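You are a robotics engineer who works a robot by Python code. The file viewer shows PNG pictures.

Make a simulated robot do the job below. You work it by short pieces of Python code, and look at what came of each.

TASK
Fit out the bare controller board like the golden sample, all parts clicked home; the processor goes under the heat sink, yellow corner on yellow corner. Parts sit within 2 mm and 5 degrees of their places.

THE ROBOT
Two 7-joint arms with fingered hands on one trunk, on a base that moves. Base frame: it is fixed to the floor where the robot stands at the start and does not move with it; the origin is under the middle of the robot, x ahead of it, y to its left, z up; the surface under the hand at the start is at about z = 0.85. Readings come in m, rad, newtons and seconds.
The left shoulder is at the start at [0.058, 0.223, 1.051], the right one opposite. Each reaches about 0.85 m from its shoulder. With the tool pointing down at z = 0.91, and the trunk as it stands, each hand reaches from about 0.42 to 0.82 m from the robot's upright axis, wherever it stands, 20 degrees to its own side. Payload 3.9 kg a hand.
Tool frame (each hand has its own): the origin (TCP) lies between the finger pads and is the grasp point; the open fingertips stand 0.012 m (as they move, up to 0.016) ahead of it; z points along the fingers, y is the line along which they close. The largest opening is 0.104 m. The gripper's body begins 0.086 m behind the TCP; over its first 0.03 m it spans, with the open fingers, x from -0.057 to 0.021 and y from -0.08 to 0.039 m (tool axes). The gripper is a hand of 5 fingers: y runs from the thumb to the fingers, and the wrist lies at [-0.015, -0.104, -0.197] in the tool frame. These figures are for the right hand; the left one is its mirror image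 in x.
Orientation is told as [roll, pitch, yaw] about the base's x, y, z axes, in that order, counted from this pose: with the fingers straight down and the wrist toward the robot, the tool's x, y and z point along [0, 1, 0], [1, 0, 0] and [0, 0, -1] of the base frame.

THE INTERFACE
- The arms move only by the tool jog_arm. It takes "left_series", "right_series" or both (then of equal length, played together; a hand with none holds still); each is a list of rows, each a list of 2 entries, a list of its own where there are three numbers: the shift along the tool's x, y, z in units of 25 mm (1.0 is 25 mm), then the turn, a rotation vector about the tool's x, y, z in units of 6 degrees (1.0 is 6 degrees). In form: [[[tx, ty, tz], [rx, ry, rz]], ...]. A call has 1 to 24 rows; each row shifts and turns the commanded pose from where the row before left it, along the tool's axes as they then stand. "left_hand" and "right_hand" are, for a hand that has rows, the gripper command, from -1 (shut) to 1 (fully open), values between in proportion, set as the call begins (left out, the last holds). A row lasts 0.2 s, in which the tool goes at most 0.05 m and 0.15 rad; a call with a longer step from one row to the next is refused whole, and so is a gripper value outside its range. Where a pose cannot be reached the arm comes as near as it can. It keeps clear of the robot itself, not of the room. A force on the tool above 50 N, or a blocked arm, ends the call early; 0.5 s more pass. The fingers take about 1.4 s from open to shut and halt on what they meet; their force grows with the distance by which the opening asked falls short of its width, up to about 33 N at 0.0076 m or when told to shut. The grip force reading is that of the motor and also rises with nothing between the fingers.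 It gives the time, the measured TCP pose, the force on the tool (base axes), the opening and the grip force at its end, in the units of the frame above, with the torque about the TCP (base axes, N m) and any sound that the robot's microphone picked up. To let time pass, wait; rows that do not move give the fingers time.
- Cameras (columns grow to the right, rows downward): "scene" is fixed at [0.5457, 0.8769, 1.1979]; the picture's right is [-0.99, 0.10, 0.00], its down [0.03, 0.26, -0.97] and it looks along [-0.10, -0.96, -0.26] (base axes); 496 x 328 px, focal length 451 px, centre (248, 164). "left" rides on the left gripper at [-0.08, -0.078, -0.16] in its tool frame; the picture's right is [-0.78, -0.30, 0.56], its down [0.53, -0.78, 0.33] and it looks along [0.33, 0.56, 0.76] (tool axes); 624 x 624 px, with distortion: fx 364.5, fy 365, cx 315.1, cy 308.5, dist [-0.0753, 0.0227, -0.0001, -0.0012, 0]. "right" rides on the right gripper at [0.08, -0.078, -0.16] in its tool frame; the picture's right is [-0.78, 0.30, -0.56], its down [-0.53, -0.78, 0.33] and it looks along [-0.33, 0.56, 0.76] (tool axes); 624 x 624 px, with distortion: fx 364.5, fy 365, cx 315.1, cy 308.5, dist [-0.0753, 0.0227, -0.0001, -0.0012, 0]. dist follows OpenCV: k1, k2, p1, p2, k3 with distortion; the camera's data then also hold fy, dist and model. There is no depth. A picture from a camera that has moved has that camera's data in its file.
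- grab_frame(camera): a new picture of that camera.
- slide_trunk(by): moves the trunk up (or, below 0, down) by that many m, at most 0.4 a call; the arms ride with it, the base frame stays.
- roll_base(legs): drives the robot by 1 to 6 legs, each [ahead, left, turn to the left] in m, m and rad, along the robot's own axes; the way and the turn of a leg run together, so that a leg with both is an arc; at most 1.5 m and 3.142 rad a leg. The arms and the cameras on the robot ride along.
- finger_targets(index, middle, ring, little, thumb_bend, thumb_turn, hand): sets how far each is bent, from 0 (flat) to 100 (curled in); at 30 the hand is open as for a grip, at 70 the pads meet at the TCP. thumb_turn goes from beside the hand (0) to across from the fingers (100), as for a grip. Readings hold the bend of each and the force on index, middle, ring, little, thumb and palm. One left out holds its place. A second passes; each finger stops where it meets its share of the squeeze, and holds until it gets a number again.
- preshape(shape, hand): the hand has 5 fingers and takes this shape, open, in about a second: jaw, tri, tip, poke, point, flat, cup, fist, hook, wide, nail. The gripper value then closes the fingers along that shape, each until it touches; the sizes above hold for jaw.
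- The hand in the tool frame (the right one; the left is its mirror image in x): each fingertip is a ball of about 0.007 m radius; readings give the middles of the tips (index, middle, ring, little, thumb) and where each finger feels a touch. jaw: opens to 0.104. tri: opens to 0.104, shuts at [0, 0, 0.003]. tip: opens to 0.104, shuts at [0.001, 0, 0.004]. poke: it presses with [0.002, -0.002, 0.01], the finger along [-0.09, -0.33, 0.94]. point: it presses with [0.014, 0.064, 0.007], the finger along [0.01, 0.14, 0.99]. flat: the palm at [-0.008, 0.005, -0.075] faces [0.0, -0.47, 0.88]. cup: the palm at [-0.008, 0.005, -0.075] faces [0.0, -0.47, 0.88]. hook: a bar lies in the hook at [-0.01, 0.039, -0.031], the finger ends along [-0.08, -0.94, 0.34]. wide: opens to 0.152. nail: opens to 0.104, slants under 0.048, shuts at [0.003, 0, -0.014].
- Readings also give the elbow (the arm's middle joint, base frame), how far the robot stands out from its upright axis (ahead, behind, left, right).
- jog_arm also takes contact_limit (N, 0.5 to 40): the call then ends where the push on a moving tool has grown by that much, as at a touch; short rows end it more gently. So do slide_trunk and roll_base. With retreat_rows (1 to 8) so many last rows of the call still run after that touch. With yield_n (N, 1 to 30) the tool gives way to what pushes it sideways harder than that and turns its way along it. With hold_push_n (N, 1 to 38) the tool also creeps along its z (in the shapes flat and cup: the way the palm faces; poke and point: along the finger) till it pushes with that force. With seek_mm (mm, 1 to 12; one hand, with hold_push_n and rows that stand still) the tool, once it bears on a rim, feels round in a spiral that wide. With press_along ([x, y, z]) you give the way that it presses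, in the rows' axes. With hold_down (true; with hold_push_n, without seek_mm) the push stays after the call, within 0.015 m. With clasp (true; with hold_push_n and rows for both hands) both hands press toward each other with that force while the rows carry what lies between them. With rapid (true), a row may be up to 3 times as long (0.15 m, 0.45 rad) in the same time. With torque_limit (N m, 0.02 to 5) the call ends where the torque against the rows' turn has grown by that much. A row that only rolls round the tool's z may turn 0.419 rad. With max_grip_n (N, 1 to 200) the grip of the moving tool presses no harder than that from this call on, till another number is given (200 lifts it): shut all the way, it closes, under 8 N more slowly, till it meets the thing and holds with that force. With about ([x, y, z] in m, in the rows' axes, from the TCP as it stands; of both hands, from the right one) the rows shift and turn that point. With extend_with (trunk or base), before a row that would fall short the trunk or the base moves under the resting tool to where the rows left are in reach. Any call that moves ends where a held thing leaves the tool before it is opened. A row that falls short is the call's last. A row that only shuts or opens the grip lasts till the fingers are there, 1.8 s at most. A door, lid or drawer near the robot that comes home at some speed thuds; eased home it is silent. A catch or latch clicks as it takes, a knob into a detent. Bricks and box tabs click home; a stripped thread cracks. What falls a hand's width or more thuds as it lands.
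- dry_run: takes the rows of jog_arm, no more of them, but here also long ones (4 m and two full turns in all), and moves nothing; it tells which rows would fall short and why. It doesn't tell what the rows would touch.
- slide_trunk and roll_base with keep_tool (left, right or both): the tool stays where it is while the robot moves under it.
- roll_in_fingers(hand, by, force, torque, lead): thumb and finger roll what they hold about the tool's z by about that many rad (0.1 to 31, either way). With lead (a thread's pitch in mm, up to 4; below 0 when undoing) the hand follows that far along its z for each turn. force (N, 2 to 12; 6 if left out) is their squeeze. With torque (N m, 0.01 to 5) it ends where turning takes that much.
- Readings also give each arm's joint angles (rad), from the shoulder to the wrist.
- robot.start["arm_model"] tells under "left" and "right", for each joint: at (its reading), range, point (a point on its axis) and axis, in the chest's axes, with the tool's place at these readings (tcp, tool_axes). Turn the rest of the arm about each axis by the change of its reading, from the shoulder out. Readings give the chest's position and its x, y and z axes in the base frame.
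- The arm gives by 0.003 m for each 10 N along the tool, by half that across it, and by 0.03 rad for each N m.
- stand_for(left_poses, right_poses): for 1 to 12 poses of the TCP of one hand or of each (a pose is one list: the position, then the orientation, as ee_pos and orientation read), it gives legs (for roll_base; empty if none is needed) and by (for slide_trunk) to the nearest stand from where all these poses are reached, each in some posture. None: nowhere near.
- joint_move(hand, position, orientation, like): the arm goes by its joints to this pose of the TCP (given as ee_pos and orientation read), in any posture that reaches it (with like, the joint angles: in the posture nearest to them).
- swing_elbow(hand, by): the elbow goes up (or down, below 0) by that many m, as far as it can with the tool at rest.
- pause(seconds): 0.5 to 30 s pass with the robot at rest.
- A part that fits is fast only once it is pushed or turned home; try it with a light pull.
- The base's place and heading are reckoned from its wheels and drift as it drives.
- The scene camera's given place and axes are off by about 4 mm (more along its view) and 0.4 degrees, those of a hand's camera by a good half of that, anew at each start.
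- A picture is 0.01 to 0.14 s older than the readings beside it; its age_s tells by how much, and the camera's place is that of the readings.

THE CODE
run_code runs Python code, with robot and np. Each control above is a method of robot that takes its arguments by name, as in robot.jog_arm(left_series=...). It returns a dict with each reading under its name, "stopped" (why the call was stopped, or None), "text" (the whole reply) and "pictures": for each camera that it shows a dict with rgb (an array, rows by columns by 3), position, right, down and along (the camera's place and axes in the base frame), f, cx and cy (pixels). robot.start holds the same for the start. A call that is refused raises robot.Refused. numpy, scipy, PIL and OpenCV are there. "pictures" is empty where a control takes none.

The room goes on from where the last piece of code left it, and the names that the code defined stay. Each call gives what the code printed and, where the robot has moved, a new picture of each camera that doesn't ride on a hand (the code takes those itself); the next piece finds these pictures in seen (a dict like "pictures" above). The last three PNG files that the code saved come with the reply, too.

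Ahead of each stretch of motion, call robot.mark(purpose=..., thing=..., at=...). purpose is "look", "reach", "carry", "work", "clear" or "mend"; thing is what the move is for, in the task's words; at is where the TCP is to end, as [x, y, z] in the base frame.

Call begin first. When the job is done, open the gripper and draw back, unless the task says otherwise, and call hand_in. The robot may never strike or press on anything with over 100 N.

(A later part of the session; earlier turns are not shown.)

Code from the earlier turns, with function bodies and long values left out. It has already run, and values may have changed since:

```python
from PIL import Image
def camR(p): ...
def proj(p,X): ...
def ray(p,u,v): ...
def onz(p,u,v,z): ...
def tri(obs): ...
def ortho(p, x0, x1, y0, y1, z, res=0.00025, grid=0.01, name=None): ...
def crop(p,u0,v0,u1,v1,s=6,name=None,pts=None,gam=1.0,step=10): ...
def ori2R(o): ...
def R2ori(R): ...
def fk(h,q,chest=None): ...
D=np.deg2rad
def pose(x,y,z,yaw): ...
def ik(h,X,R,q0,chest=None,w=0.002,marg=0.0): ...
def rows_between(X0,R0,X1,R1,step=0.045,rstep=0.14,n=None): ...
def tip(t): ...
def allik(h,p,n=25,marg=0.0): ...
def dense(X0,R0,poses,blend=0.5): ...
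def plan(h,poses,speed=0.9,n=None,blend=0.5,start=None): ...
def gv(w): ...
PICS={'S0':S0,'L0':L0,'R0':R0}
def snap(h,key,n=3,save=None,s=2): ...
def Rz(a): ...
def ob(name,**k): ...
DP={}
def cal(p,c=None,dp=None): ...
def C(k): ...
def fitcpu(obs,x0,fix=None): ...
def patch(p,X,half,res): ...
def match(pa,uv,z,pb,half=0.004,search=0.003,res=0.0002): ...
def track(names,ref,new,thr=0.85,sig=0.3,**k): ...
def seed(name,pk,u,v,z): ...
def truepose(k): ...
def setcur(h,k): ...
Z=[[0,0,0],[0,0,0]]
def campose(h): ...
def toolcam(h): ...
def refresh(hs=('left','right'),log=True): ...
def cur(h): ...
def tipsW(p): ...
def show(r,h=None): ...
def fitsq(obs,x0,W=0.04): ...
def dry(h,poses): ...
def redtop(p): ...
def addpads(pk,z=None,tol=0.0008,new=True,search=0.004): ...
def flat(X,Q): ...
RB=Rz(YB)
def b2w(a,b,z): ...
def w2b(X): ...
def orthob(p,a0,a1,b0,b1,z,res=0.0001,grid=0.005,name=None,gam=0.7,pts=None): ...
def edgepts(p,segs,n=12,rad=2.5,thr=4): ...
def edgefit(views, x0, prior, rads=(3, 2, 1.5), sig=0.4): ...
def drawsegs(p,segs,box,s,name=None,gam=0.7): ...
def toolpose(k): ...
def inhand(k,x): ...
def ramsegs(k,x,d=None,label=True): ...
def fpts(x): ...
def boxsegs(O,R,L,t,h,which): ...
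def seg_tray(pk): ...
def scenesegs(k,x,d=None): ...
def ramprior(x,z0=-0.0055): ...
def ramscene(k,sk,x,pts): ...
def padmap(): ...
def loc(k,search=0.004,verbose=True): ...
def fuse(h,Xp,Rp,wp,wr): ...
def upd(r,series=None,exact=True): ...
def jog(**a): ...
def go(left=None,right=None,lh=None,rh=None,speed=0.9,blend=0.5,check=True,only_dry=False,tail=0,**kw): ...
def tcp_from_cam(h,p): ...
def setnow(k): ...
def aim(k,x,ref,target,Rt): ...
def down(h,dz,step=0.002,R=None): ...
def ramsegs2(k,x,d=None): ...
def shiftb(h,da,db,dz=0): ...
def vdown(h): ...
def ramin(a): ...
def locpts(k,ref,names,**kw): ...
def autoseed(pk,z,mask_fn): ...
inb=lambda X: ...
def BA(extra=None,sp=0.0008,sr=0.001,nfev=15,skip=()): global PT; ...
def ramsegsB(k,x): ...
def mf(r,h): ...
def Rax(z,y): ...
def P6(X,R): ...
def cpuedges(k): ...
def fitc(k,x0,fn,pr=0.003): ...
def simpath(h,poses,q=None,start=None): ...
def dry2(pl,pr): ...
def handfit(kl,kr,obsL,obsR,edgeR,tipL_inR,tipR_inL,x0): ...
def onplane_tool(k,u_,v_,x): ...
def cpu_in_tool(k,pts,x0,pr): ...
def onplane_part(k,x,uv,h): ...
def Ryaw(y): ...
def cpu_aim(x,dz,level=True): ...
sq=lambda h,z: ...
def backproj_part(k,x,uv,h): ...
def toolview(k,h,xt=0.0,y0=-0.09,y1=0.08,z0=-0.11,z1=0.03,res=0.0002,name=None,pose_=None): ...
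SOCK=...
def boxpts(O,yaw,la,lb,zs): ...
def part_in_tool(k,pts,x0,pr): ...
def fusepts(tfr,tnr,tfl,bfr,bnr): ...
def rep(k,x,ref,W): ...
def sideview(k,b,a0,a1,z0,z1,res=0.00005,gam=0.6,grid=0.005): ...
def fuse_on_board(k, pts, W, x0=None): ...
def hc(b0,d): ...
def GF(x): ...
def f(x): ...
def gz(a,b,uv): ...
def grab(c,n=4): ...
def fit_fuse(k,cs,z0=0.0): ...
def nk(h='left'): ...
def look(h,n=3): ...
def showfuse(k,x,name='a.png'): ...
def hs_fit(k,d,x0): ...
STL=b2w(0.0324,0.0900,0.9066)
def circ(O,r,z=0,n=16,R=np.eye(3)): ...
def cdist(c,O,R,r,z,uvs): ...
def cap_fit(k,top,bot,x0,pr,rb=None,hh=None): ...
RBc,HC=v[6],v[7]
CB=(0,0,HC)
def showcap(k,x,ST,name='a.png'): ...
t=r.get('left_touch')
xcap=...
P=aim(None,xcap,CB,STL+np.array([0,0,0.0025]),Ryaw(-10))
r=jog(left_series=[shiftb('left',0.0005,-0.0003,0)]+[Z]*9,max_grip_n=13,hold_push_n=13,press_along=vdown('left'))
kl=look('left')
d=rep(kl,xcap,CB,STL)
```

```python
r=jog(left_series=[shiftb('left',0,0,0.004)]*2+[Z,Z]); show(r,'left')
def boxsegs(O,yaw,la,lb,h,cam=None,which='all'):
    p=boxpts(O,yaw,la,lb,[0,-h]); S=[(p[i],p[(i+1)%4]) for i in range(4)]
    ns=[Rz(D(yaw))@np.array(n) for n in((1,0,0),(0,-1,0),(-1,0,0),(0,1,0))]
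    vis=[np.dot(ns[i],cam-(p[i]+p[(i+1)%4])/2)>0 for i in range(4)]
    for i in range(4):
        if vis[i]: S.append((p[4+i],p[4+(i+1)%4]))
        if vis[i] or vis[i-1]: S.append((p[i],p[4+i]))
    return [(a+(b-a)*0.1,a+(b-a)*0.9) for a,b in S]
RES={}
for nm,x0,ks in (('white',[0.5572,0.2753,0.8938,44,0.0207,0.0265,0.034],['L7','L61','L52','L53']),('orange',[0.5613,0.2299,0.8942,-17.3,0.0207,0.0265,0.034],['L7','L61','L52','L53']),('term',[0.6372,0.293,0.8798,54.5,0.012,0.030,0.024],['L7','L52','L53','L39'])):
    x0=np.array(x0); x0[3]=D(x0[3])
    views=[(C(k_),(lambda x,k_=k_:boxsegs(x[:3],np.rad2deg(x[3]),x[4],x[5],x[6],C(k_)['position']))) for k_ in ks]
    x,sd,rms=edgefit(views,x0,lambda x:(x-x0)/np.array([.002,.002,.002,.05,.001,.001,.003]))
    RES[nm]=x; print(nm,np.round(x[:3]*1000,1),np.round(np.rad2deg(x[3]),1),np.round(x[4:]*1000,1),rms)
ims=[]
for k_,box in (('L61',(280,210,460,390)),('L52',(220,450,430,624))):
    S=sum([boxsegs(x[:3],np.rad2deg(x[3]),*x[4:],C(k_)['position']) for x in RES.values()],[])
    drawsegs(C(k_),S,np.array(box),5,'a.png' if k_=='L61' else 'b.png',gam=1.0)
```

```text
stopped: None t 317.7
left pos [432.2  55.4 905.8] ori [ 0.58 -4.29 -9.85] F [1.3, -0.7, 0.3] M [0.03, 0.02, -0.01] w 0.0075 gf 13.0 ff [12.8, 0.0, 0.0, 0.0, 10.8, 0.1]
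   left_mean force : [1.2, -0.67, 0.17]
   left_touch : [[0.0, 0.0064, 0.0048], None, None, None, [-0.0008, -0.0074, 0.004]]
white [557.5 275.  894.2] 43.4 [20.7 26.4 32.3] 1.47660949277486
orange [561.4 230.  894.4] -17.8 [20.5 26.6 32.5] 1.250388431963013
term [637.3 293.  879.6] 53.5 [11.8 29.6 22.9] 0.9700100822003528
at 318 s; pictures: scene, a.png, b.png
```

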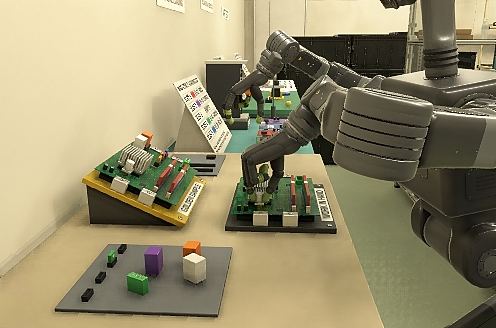

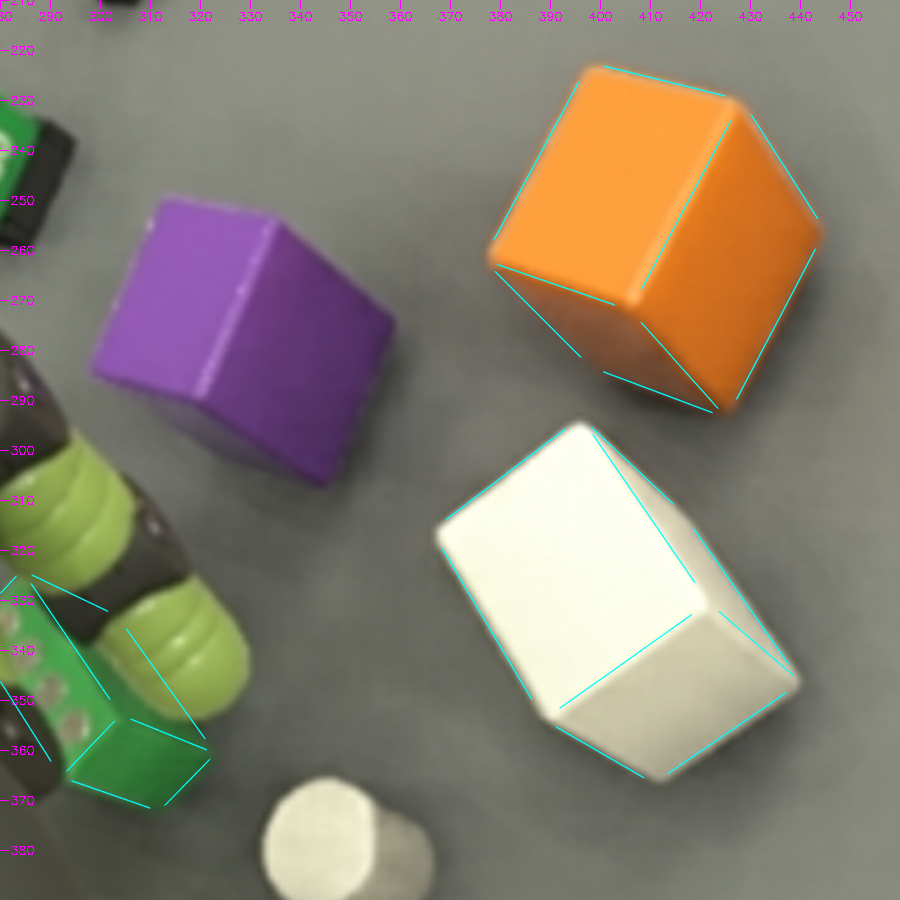

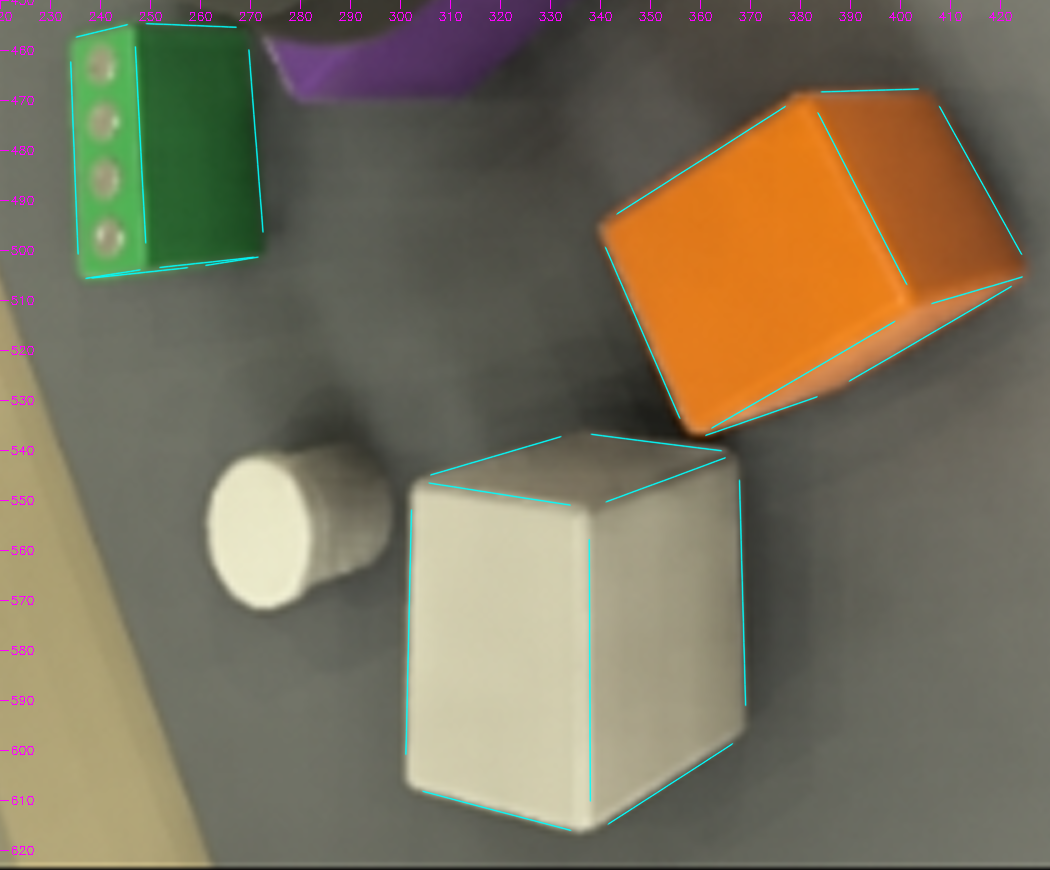

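```python
r=jog(left_series=[shiftb('left',0,0,0.0013),Z,Z]); show(r,'left')
WR=RES['white'][:3]; yw=np.rad2deg(RES['white'][3])
if 'heard' not in r:
    robot.mark(purpose='reach',thing='white relay',at=[round(WR[0],4),round(WR[1],4),0.94])
    X,R=cur('left')
    path=[pose(X[0],X[1]+0.001,0.94,-10),pose(X[0]+0.02,X[1]+0.05,0.96,-2),pose(0.52,0.21,0.955,30),pose(WR[0],WR[1],0.94,yw)]
    rows=[Z,Z]+plan('left',path,0.8)
    t=robot.dry_run(left_series=rows)['text']; print(len(rows),t[:30],simpath('left',path))
    if 'every row' in t:
        r=jog(left_series=rows,left_hand=gv(0.027)); show(r,'left')
        r=upd(robot.preshape(shape='tri',hand='left')); show(r,'left'); print(r['left_fingertips'])
        kl=nk(); snap('left',kl,4)
        S=sum([boxsegs(x[:3],np.rad2deg(x[3]),*x[4:],C(kl)['position']) for x in RES.values()],[])
        drawsegs(C(kl),S,np.array((200,200,600,560)),3,'a.png',gam=1.0)
```

```text
stopped: None t 318.4
left pos [432.2  55.4 907. ] ori [ 0.59 -4.27 -9.85] F [1.9, -0.9, -1.3] M [0.02, 0.02, -0.04] w 0.0074 gf 13.0 ff [12.1, 0.0, 0.0, 0.0, 10.6, 0.0]
   left_mean force : [1.48, -0.58, -1.87]
   left_touch : [[0.0001, 0.0063, 0.0038], None, None, None, [-0.0011, -0.0078, 0.0031]]
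12 every row is in reach
left fin {'q': array([ 1.96,  0.84, -1.6 ,  1.8 ,  1.1 , -1.75,  1.64]), 'elbow': array([0.287, 0.452, 1.103]), 'wrist': array([0.471, 0.214, 1.137]), 'lowest_elbow': np.float64(1.098), 'err': np.float64(0.0)}
stopped: None t 322.5
left pos [558.6 275.5 939.5] ori [ 0.   -0.22 43.35] F [-0.4, -0.7, 0.3] M [0.01, -0.03, 0.02] w 0.025 gf 0.0 ff [0.0, 0.0, 0.1, 0.1, 0.0, 0.1]
stopped: None t 323.4
left pos [558.6 275.4 939.4] ori [ 0.04 -0.22 43.33] F [-0.8, 0.0, 1.0] M [-0.03, 0.02, 0.01] w 0.0938 gf 0.0 ff [0.0, 0.0, 0.0, 0.1, 0.0, 0.1]
[[-0.0074, 0.0562, 0.0039], [0.0085, 0.0525, 0.0045], [0.0251, -0.0065, -0.0561], [0.0359, -0.0079, -0.0616], [0.0005, -0.0586, 0.0021]]
at 324 s; pictures: scene, a.png
```

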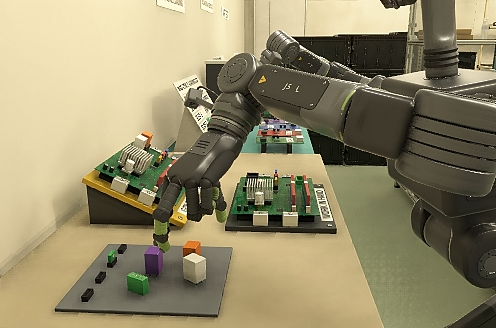

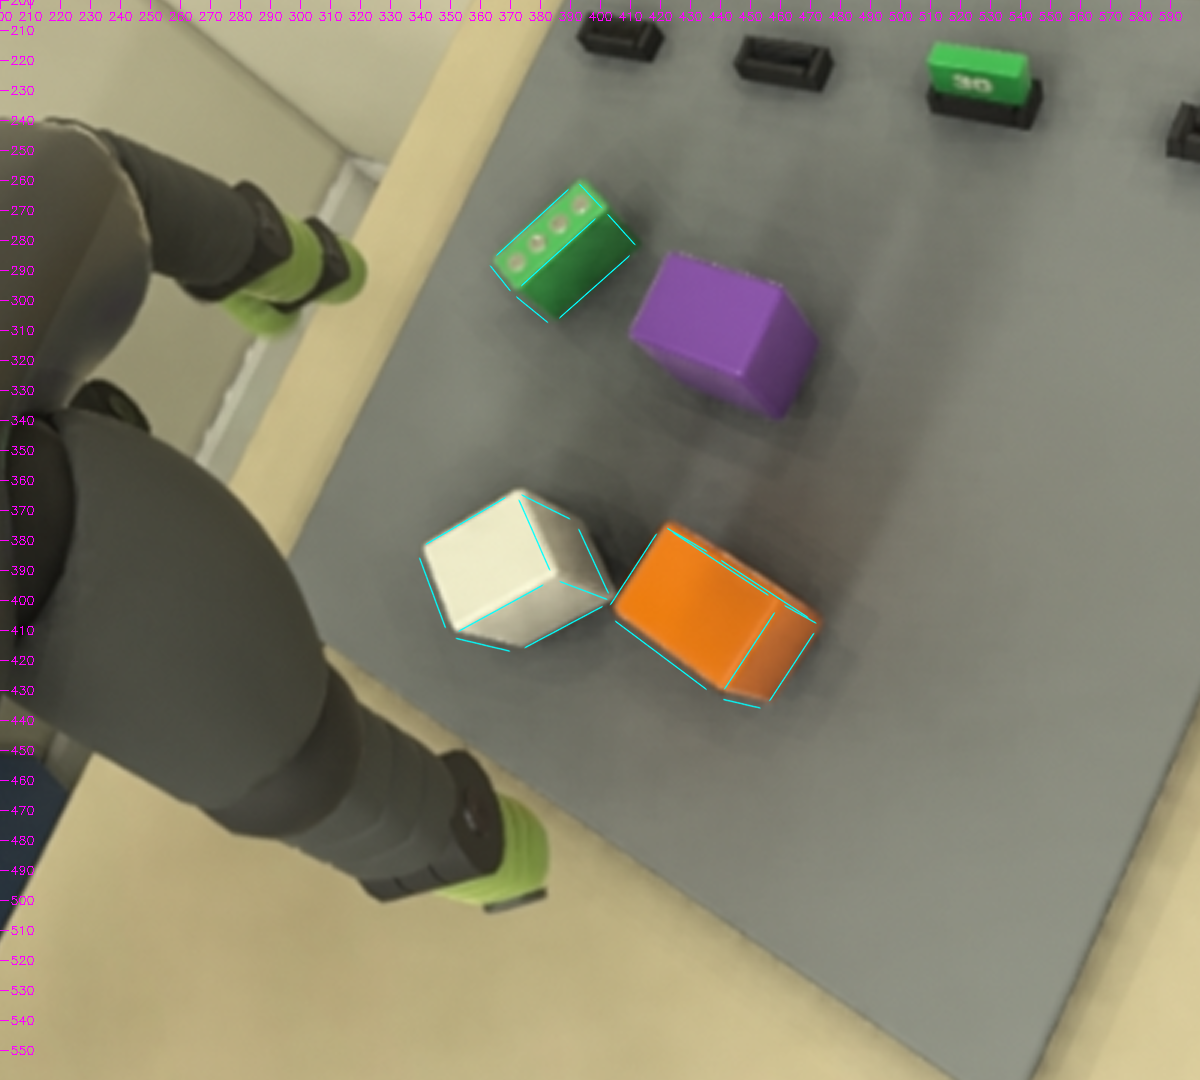

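```python
def relay_loc(k,names):
    DP[k]=np.zeros(6)
    def segs(d):
        return sum([boxsegs(RES[n][:3]+d[:3],np.rad2deg(RES[n][3]),*RES[n][4:],C(k)['position']) for n in names],[])
    d,sd,rms=edgefit([(C(k),segs)],np.zeros(3),lambda d:d/np.array([.002,.002,.0005]))
    DP[k]=np.r_[-d,0,0,0]; setnow(k); print('shift',np.round(d*1000,1),round(rms,2))
relay_loc(kl,['white','orange','term'])
X,R=cur('left'); Rt=Ryaw(yw)
T=WR-Rt@np.array([0.0005,-0.0003,-0.0075]); T0=T+np.array([0,0,0.02])
robot.mark(purpose='reach',thing='white relay',at=np.round(T,4).tolist())
r=jog(left_series=plan('left',[pose(*T0,yw),pose(*T,yw)],0.25),left_hand=gv(0.033),contact_limit=5); show(r,'left')
kl=nk(); snap('left',kl,3); relay_loc(kl,['white','orange','term']); X,R=toolpose(kl); e=R.T@(WR-X); print(e*1000)
if not r['stopped'] and np.abs(e[:2]).max()<0.0025:
    r=jog(left_series=[[[(e[0]-0.0005)*0.7/0.025,e[1]*0.5/0.025,0],[0,0,0]]],left_hand=-1,max_grip_n=10); show(r,'left'); print(r['left_fingertips'])
    kl=nk(); snap('left',kl,3)
crop(PICS[kl],270,310,390,430,9,'a.png',gam=1.2)
```

```text
shift [ 1.5 -0.7 -0.5] 1.08
stopped: None t 326.2
left pos [558.2 274.9 887.2] ori [-0.12  0.06 43.4 ] F [-0.4, 0.8, 0.2] M [0.02, -0.03, 0.01] w 0.0332 gf 0.0 ff [0.0, 0.0, 0.0, 0.0, 0.0, 0.1]
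shift [1.3 1.3 0.6] 1.44
[ 1.7486  0.7113 -7.2417]
stopped: None t 327.6
left pos [558.  274.4 887.2] ori [-0.21  0.16 43.36] F [0.6, -0.1, 0.3] M [0.0, 0.02, -0.01] w 0.0173 gf 9.7 ff [3.7, 5.1, 0.0, 0.1, 9.0, 0.0]
   left_touch : [[-0.009, 0.0104, 0.0039], [0.0081, 0.0102, 0.0042], None, None, [-0.0007, -0.0111, 0.0029]]
[[-0.0087, 0.0157, 0.0041], [0.0074, 0.0149, 0.0041], [0.0248, -0.0063, -0.0572], [0.0357, -0.0075, -0.0636], [-0.0009, -0.0168, 0.0039]]
at 328 s; pictures: scene, a.png
```

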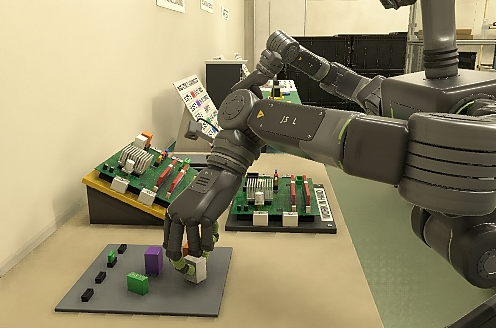

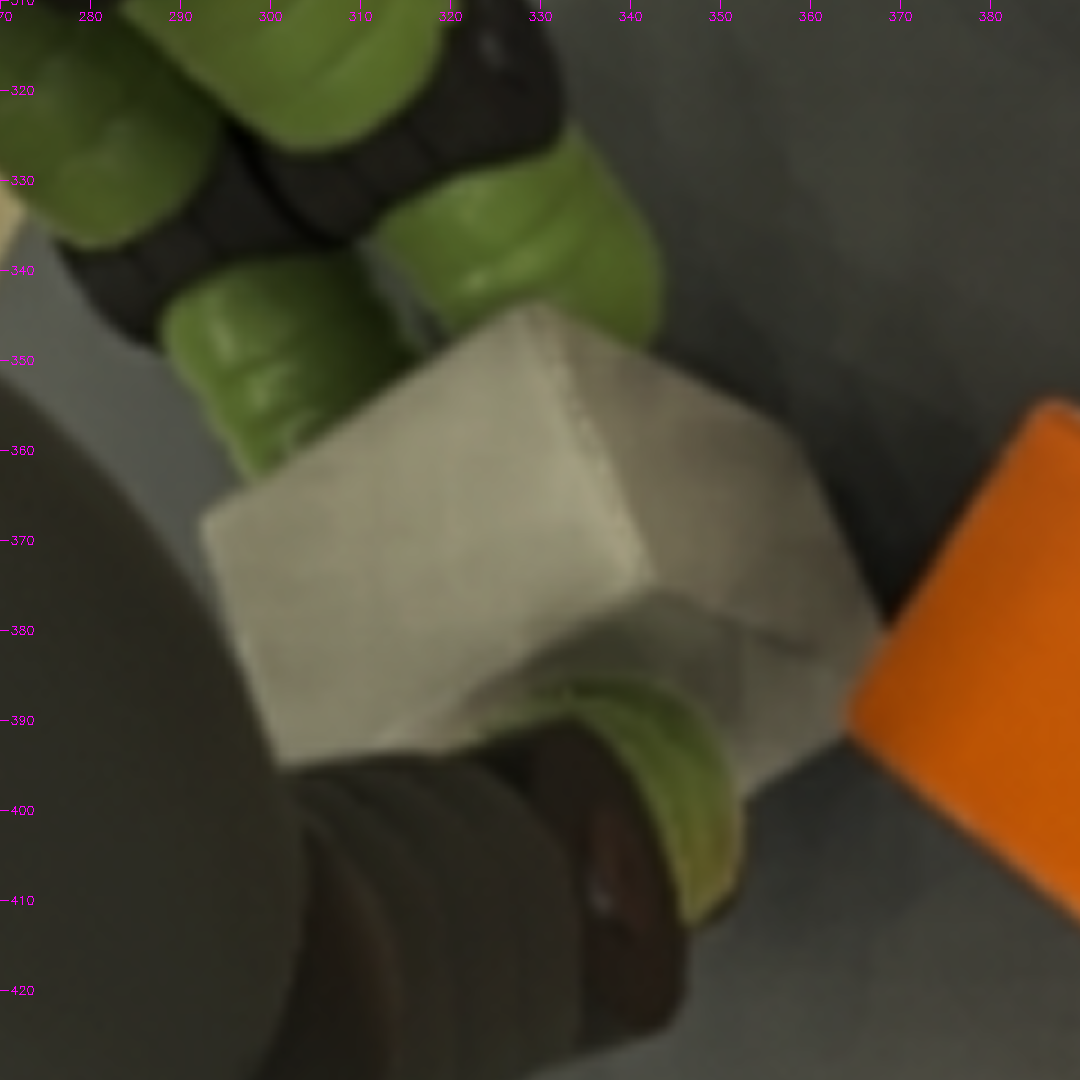

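```python
Wr=b2w(*SOCK['rW'])
X,R=cur('left'); T=Wr+RB@np.array([0.0004,0,0.040])
robot.mark(purpose='carry',thing='white relay',at=np.round(T,4).tolist())
path=[pose(X[0],X[1],0.935,yw),pose(0.52,0.21,0.968,30),pose(0.455,0.06,0.975,5),pose(T[0]+0.001,T[1]+0.008,0.968,-10),pose(*T,-10)]
r=go(left=path,speed=0.8)
kl=look('left',4)
crop(C(kl),280,320,410,440,8,'a.png',gam=0.7,pts=boxpts(Wr,-10,0.0277,0.0337,[0]))
```

```text
stopped: None t 330.8
left pos [432.6 -82.9 930.3] ori [ 0.06  0.27 -9.92] F [-0.2, -0.3, -0.7] M [-0.02, -0.01, 0.02] w 0.0163 gf 10.0 ff [4.1, 5.1, 0.1, 0.1, 9.2, 0.1]
   left_touch : [[-0.009, 0.0099, 0.0039], [0.0088, 0.0104, 0.0044], None, None, [-0.0004, -0.0106, 0.0025]]
loc L70 43 of 49 shift [1.6 0.8 0. ] dp [-1.6 -1.4  0.   2.   0.1  0.3] rms px 0.19
at 331 s; pictures: scene, a.png
```

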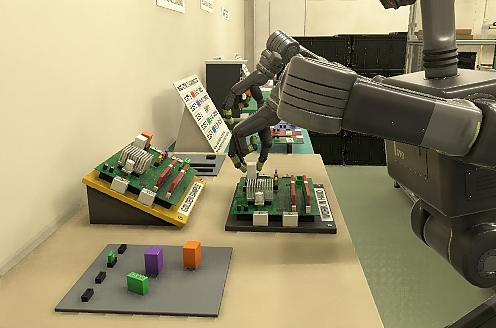

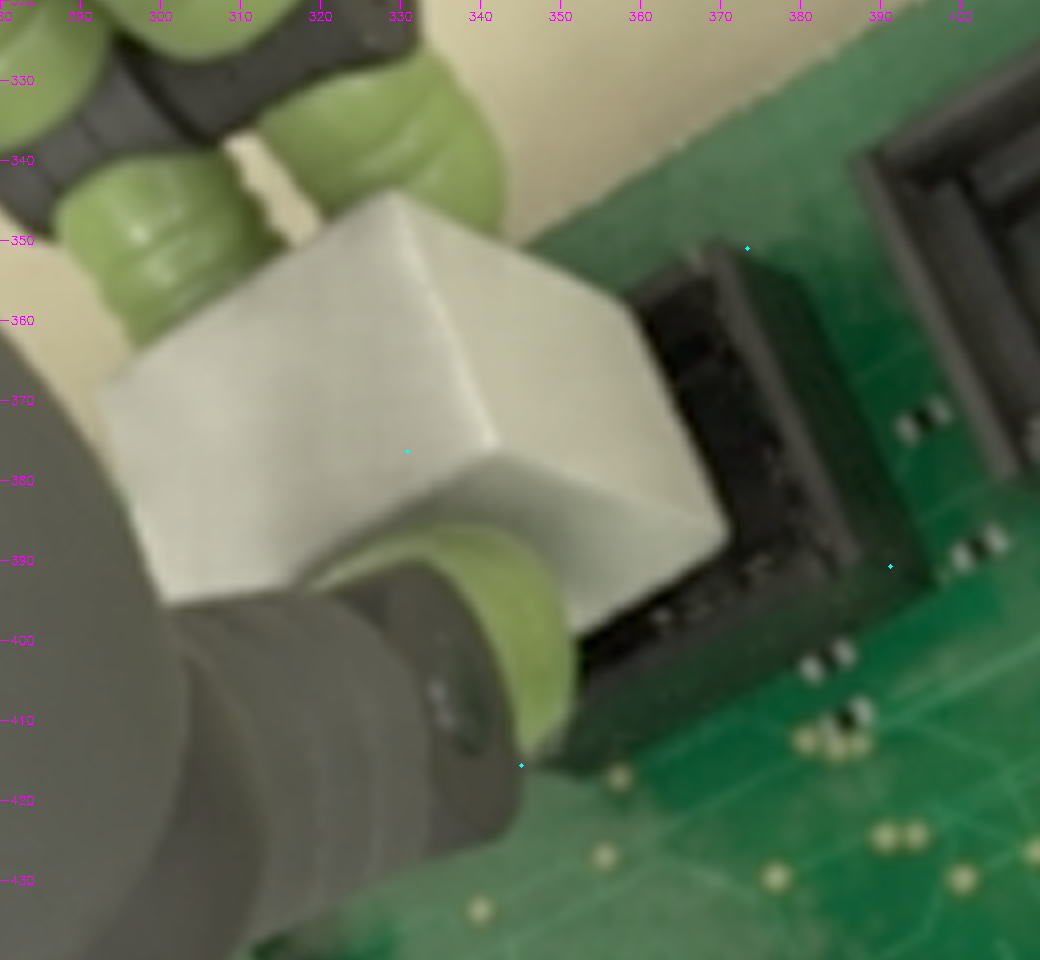

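```python
ims=[orthob(C(k_),0.035,0.078,-0.115,-0.022,0.8945,res=0.0001,grid=0.005,gam=0.45) for k_ in('R44','L56','L10')]
Image.fromarray(np.vstack(ims)).save('a.png')
ims=[orthob(C(k_),-0.072,-0.038,-0.108,-0.058,0.8917,res=0.0001,grid=0.005,gam=0.8) for k_ in('R44','L10','L30','R151')]
Image.fromarray(np.vstack([np.hstack(ims[:2]),np.hstack(ims[2:])])).save('b.png')
for k_ in('R44','L56','L10'): print(k_,np.round(w2b(C(k_)['position'])*1000))
```

```text
R44 [ 112.  -27. 1042.]
L56 [ -51.  -71. 1100.]
L10 [ -82. -117. 1078.]
at 331 s; pictures: a.png, b.png
```

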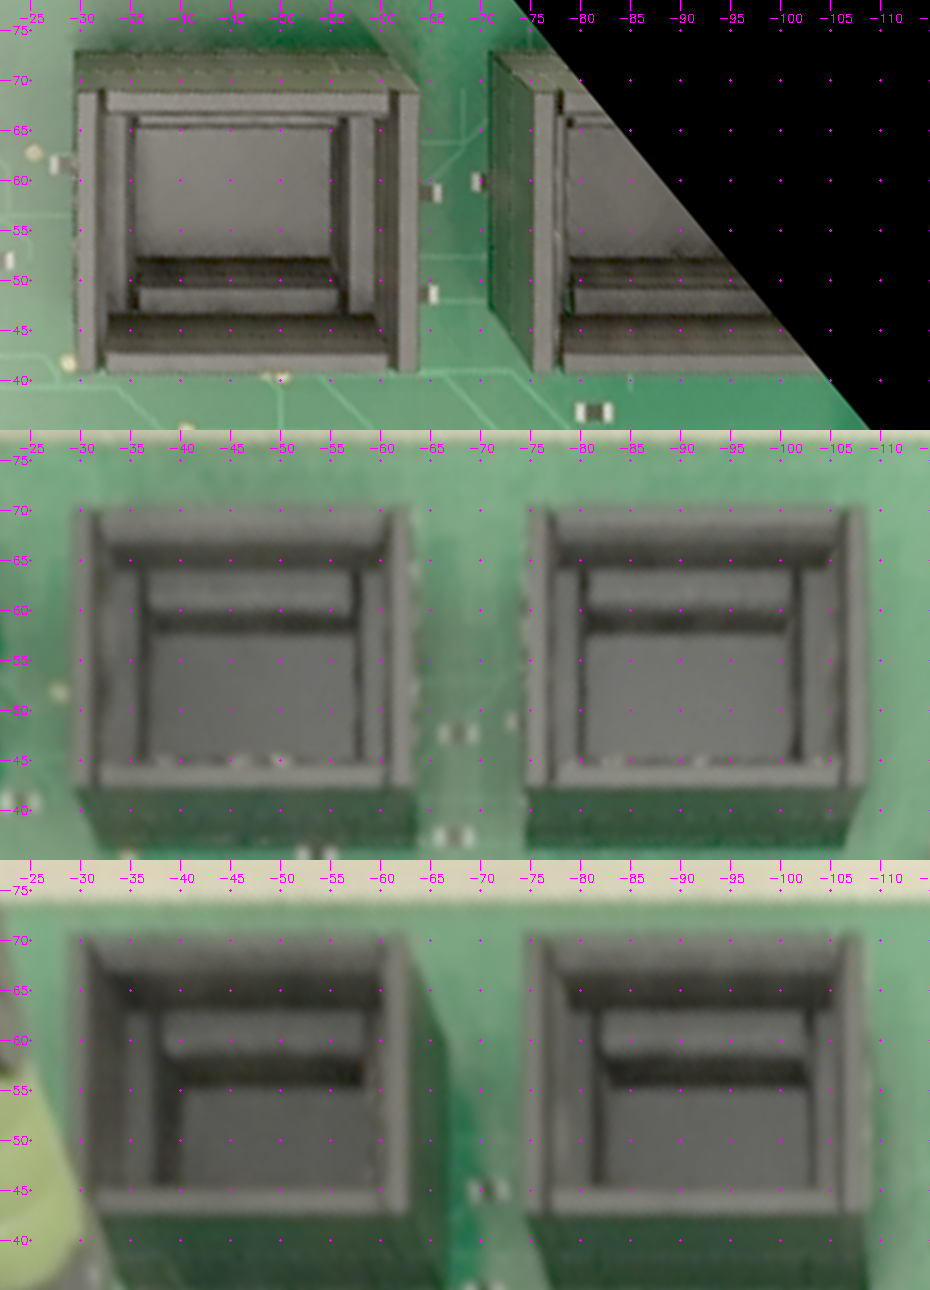

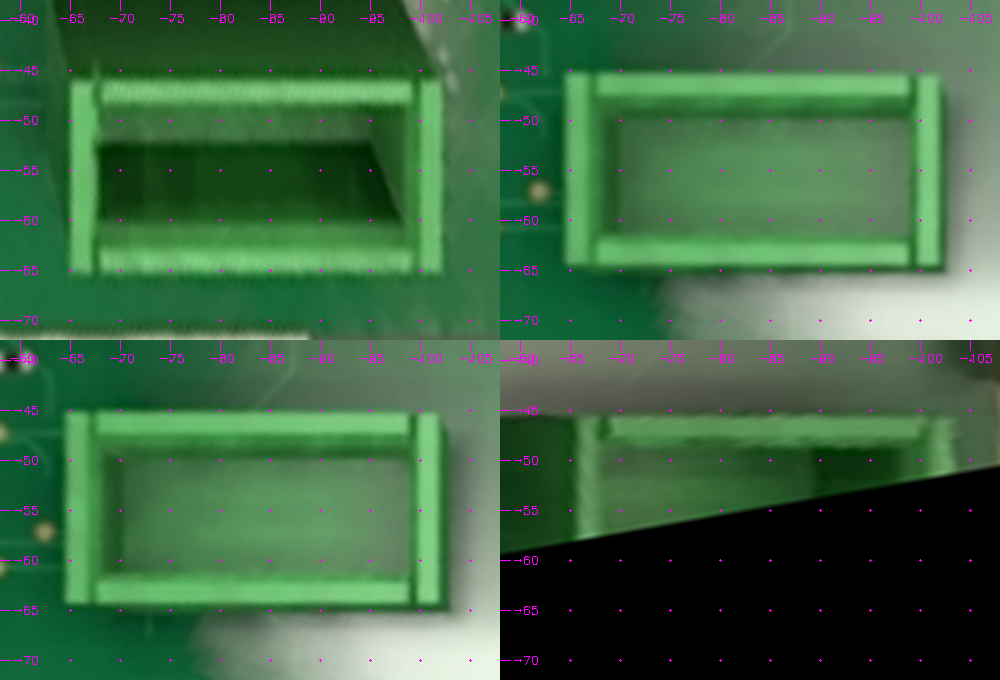

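```python
SOCK.update(rW=(0.0555,-0.0465,0.8961),rO=(0.0555,-0.0915,0.8961),term=(-0.055,-0.0833,0.8924))
Wr=b2w(*SOCK['rW'])
def boxmodel(l,w,h): return [(-l/2,w/2,0),(-l/2,-w/2,0),(l/2,w/2,0),(-l/2,w/2,h),(-l/2,-w/2,h)]
RM=boxmodel(0.0262,0.0203,0.0322)
xr_=part_in_tool(kl,list(zip(RM,[(329.5,343.0),(342.0,376.0),(292.0,368.0),(358.7,358.0),(371.3,386.8)])),np.array([0.001,0,-0.007,0,0,0]),np.array([.002,.0006,.001,.05,.05,.05]))
RB_=(0,0,0.0324)
rep(kl,xr_,RB_,Wr)
def showbox(k,x,M,W,la,lb,name='a.png'):
    O,R=inhand(k,x); crop(C(k),280,320,400,430,9,name,gam=0.6,pts=[O+R@np.array(q) for q in M]+boxpts(W,-10,la,lb,[0]))
P=aim(None,xr_,RB_,Wr+np.array([0,0,0.0025]),Ryaw(-10)); print(np.rad2deg(P[3:]))
showbox(kl,xr_,RM,Wr,0.0279,0.0339)
```

```text
L70 [ 1.7 -0.1 -6.4] [ 1.1 -0.7 -1.4] sd [0.3 0.3 0.6] [0.4 0.4 0.4] res [-1.2 -0.2  0.5 -0.   0.7 -0.5 -0.8 -1.1  0.6  1.6  0.3 -0.2  0.6  0.4 -0.2 -0.5]
tip rel. target (a,b,z) [-1.46  1.99  9.13] ori [-0.6  1.5 -8.5]
[  0.726   -1.1346 -11.3889]
at 331 s; pictures: a.png
```

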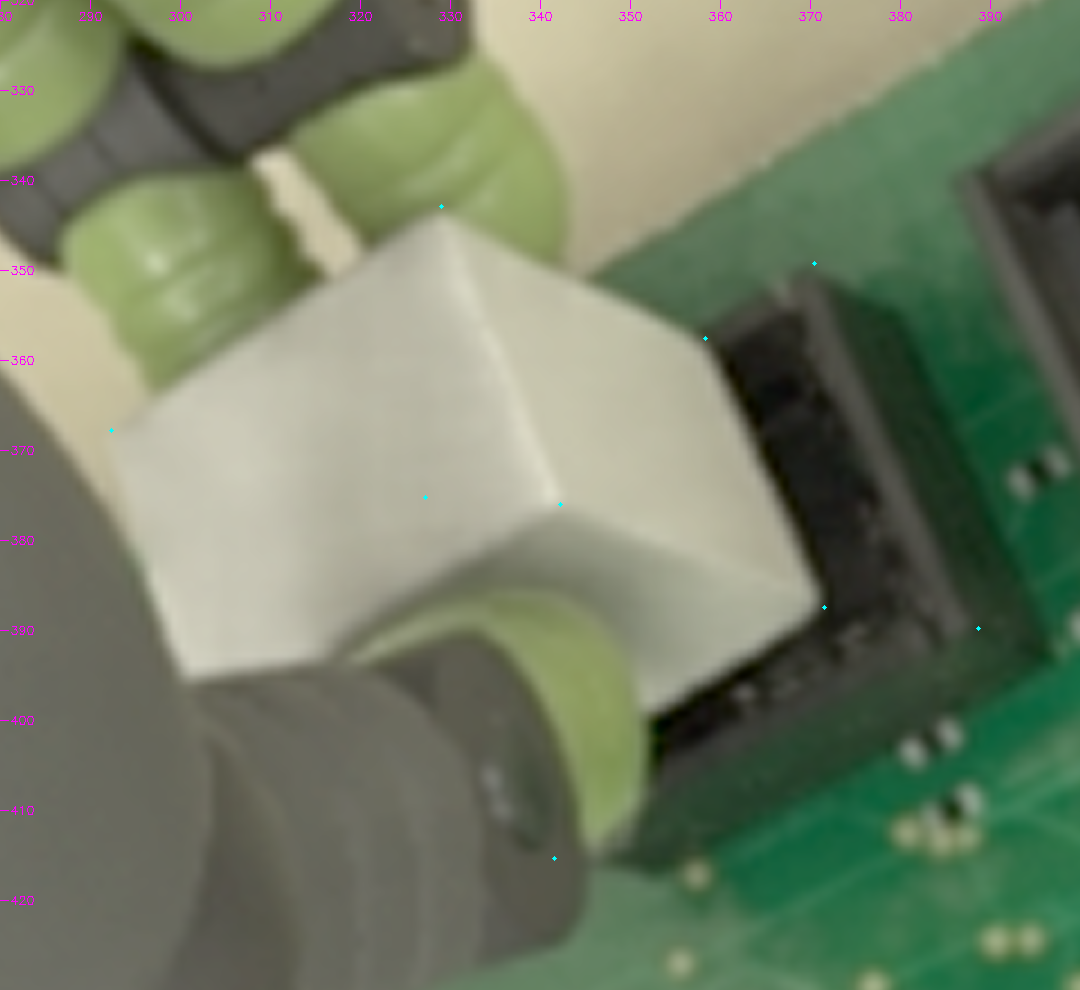

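```python
def seat(thing,x,ref,W,depth,tol=0.0008,h0=0.0025):
    P=aim(None,x,ref,W+np.array([0,0,h0]),Ryaw(-10))
    robot.mark(purpose='carry',thing=thing,at=np.round(P[:3],4).tolist())
    r=go(left=[P],speed=0.2,check=False,contact_limit=4)
    k=look('left'); d=rep(k,x,ref,W)
    if r['stopped']: return k,d
    if np.abs(d[:2]).max()>=tol:
        r=jog(left_series=[shiftb('left',-d[0],-d[1],0)]); k=look('left'); d=rep(k,x,ref,W)
    if np.abs(d[:2]).max()<tol:
        robot.mark(purpose='work',thing=thing,at=np.round(np.array(P[:3])-np.array([0,0,h0+depth]),4).tolist())
        r=jog(left_series=[shiftb('left',-d[0]*0.7,-d[1]*0.7,-0.0005)]+down('left',depth+0.007,0.002),contact_limit=3.5); show(r,'left')
        k=look('left'); d=rep(k,x,ref,W)
    return k,d
kl,d=seat('white relay',xr_,RB_,Wr,0.007)
showbox(kl,xr_,RM,Wr,0.0279,0.0339)
```

```text
stopped: None t 331.8
left pos [431.9 -86.8 924.7] ori [  0.81  -1.25 -11.43] F [-0.4, -0.9, -0.3] M [-0.06, -0.01, 0.0] w 0.0163 gf 10.0 ff [4.1, 5.2, 0.0, 0.1, 9.2, 0.1]
   left_touch : [[-0.0085, 0.0103, 0.004], [0.0087, 0.0105, 0.0032], None, None, [0.0001, -0.0106, 0.0029]]
loc L71 41 of 55 shift [0.1 0.  0. ] dp [-0.4 -1.2  1.1  1.8  0.  -0.7] rms px 0.14
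tip rel. target (a,b,z) [1.33 0.62 3.97] ori [  0.2  -0.2 -10.1]
loc L72 42 of 50 shift [1.1 2.  0. ] dp [-1.4 -3.   0.9  1.7  0.1 -0.8] rms px 0.13
tip rel. target (a,b,z) [-0.02 -0.58  3.99] ori [  0.3  -0.2 -10.1]
stopped: stopped in row 4 (left hand): the force on the tool changed by as much as was asked; the commanded pose now lies on the row's line, as far along as the tool got t 333.5
left pos [433.8 -87.  924.7] ori [  0.97  -1.23 -11.53] F [-1.9, 1.1, -0.9] M [0.0, 0.09, -0.01] w 0.0163 gf 10.0 ff [4.0, 4.7, 0.1, 0.1, 10.6, 0.0]
   left_touch : [[-0.0088, 0.0095, 0.0024], [0.009, 0.0093, 0.0045], None, None, [0.0007, -0.011, 0.0028]]
   stopped in row 4 (left hand) : the force on the tool changed by as much as was asked; the commanded pose now lies on the row's line, as far along as the tool got
loc L73 40 of 47 shift [2.1 0.3 0. ] dp [-2.2 -1.2  0.5  1.6  0.   0.3] rms px 0.13
tip rel. target (a,b,z) [ 0.91 -1.05  3.19] ori [  0.3  -0.  -10.1]
at 334 s; pictures: scene, a.png
```

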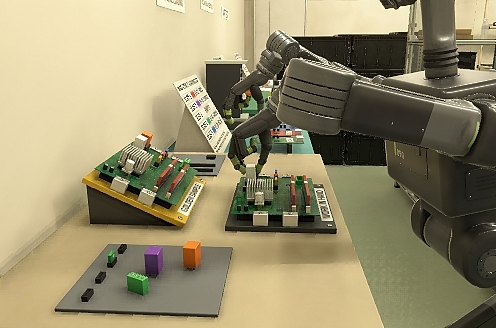

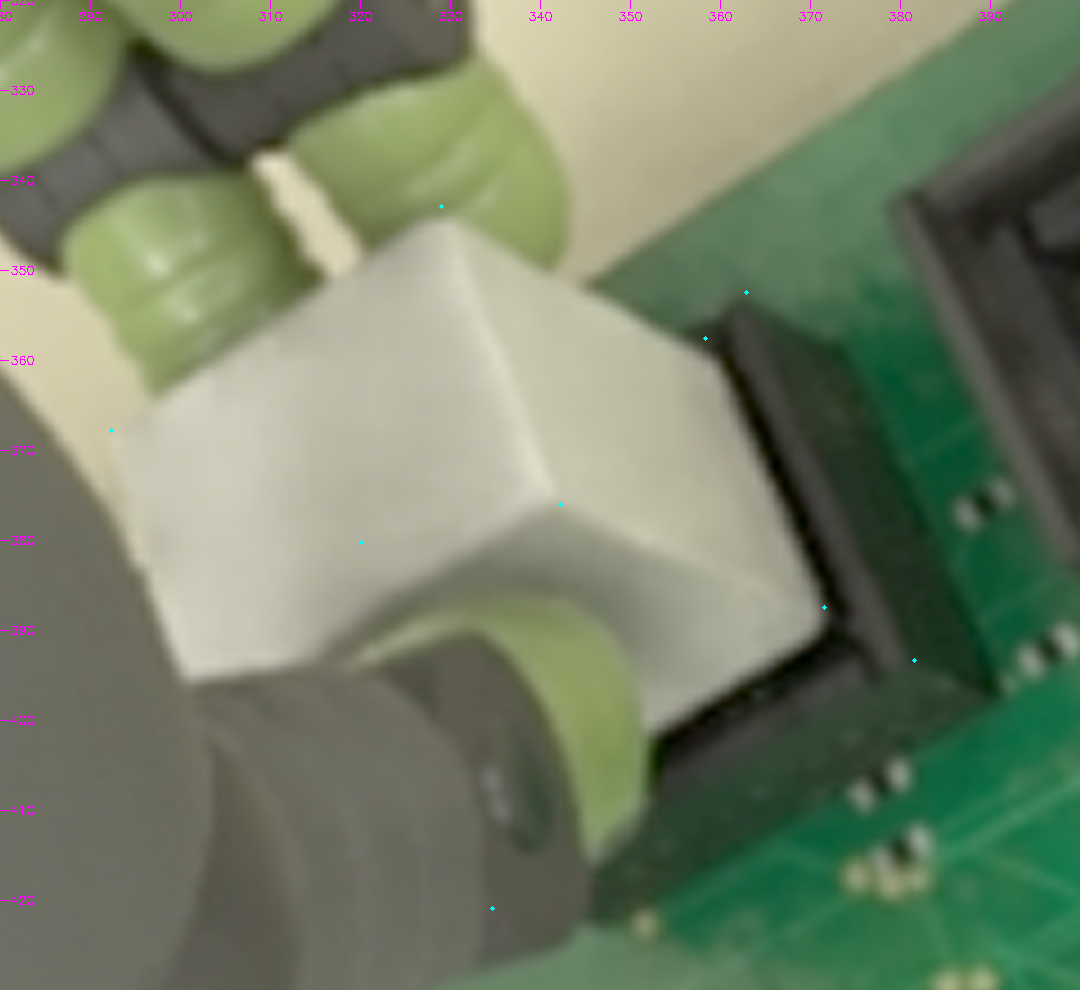

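```python
r=jog(left_series=[shiftb('left',-0.0011,0.0009,0)]+[Z]*4,hold_push_n=4,press_along=vdown('left')); show(r,'left')
kl=look('left'); d=rep(kl,xr_,RB_,Wr)
showbox(kl,xr_,RM,Wr,0.0279,0.0339)
```

```text
stopped: None t 334.7
left pos [432.8 -85.7 923.7] ori [  0.78  -1.46 -11.46] F [-1.9, -0.4, 3.3] M [0.04, 0.01, 0.0] w 0.0163 gf 10.4 ff [4.1, 5.1, 0.0, 0.1, 10.6, 0.0]
   left_mean force : [-1.78, -0.34, 3.85]
   left_touch : [[-0.0084, 0.0099, 0.0039], [0.0084, 0.0086, 0.0039], None, None, [0.0004, -0.0106, 0.0035]]
loc L74 44 of 52 shift [0.6 1.4 0. ] dp [-0.8 -2.5  0.4  2.6 -0.1  0.2] rms px 0.18
tip rel. target (a,b,z) [ 0.36 -0.65  2.58] ori [  0.1  -0.2 -10.1]
at 335 s; pictures: scene, a.png
```

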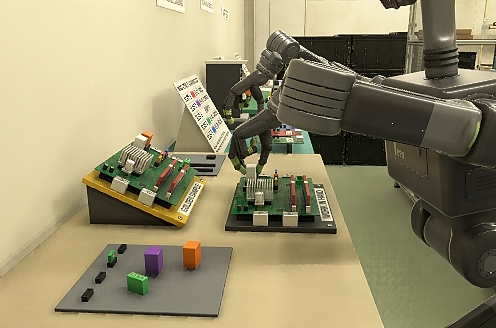

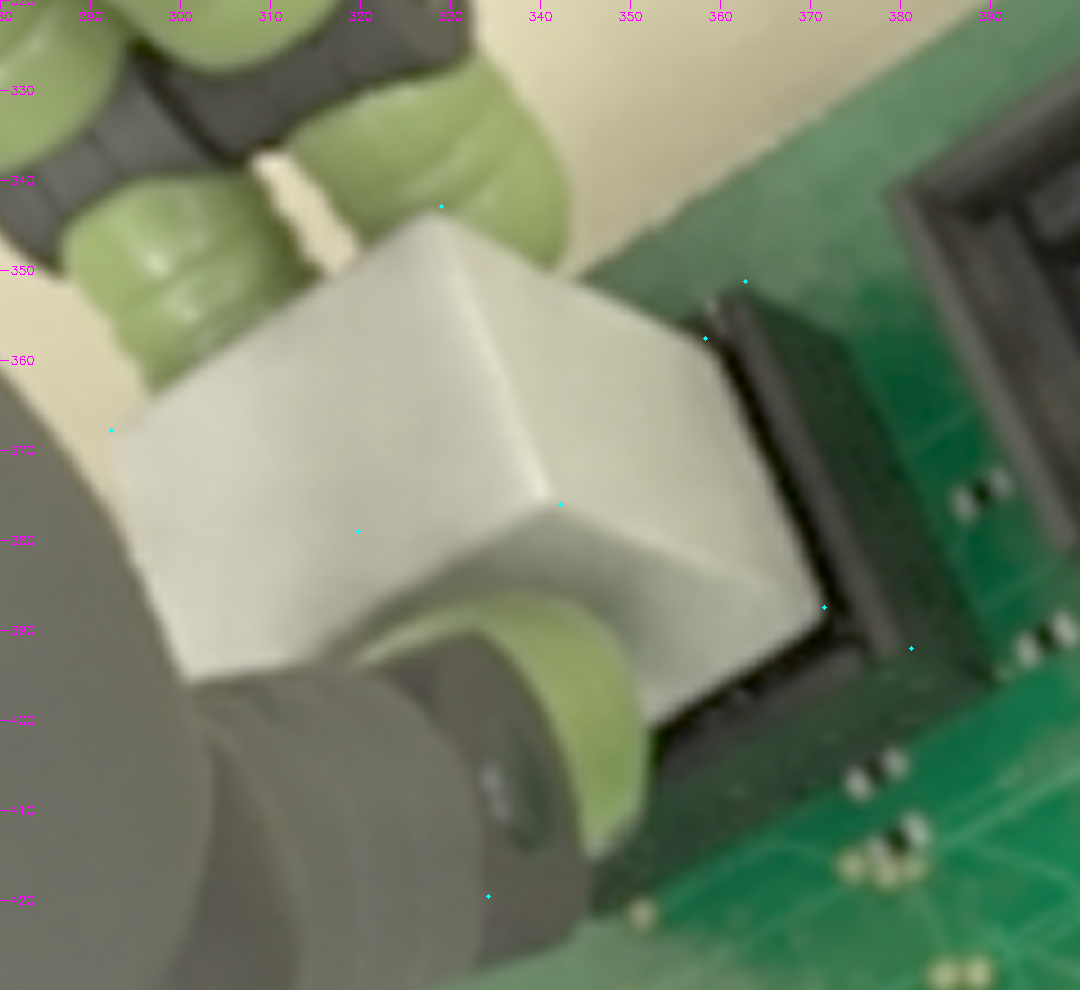

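```python
snap('scene','S27',20)
Image.fromarray(np.hstack([sideview('S27',b_,0.0,0.085,0.875,0.955,res=0.00013,gam=1.0) for b_ in(-0.0333,0.075)])).save('a.png')
crop(C(kl),335,345,395,420,15,'b.png',gam=0.35,step=5)
```

```text
at 335 s; pictures: a.png, b.png
```

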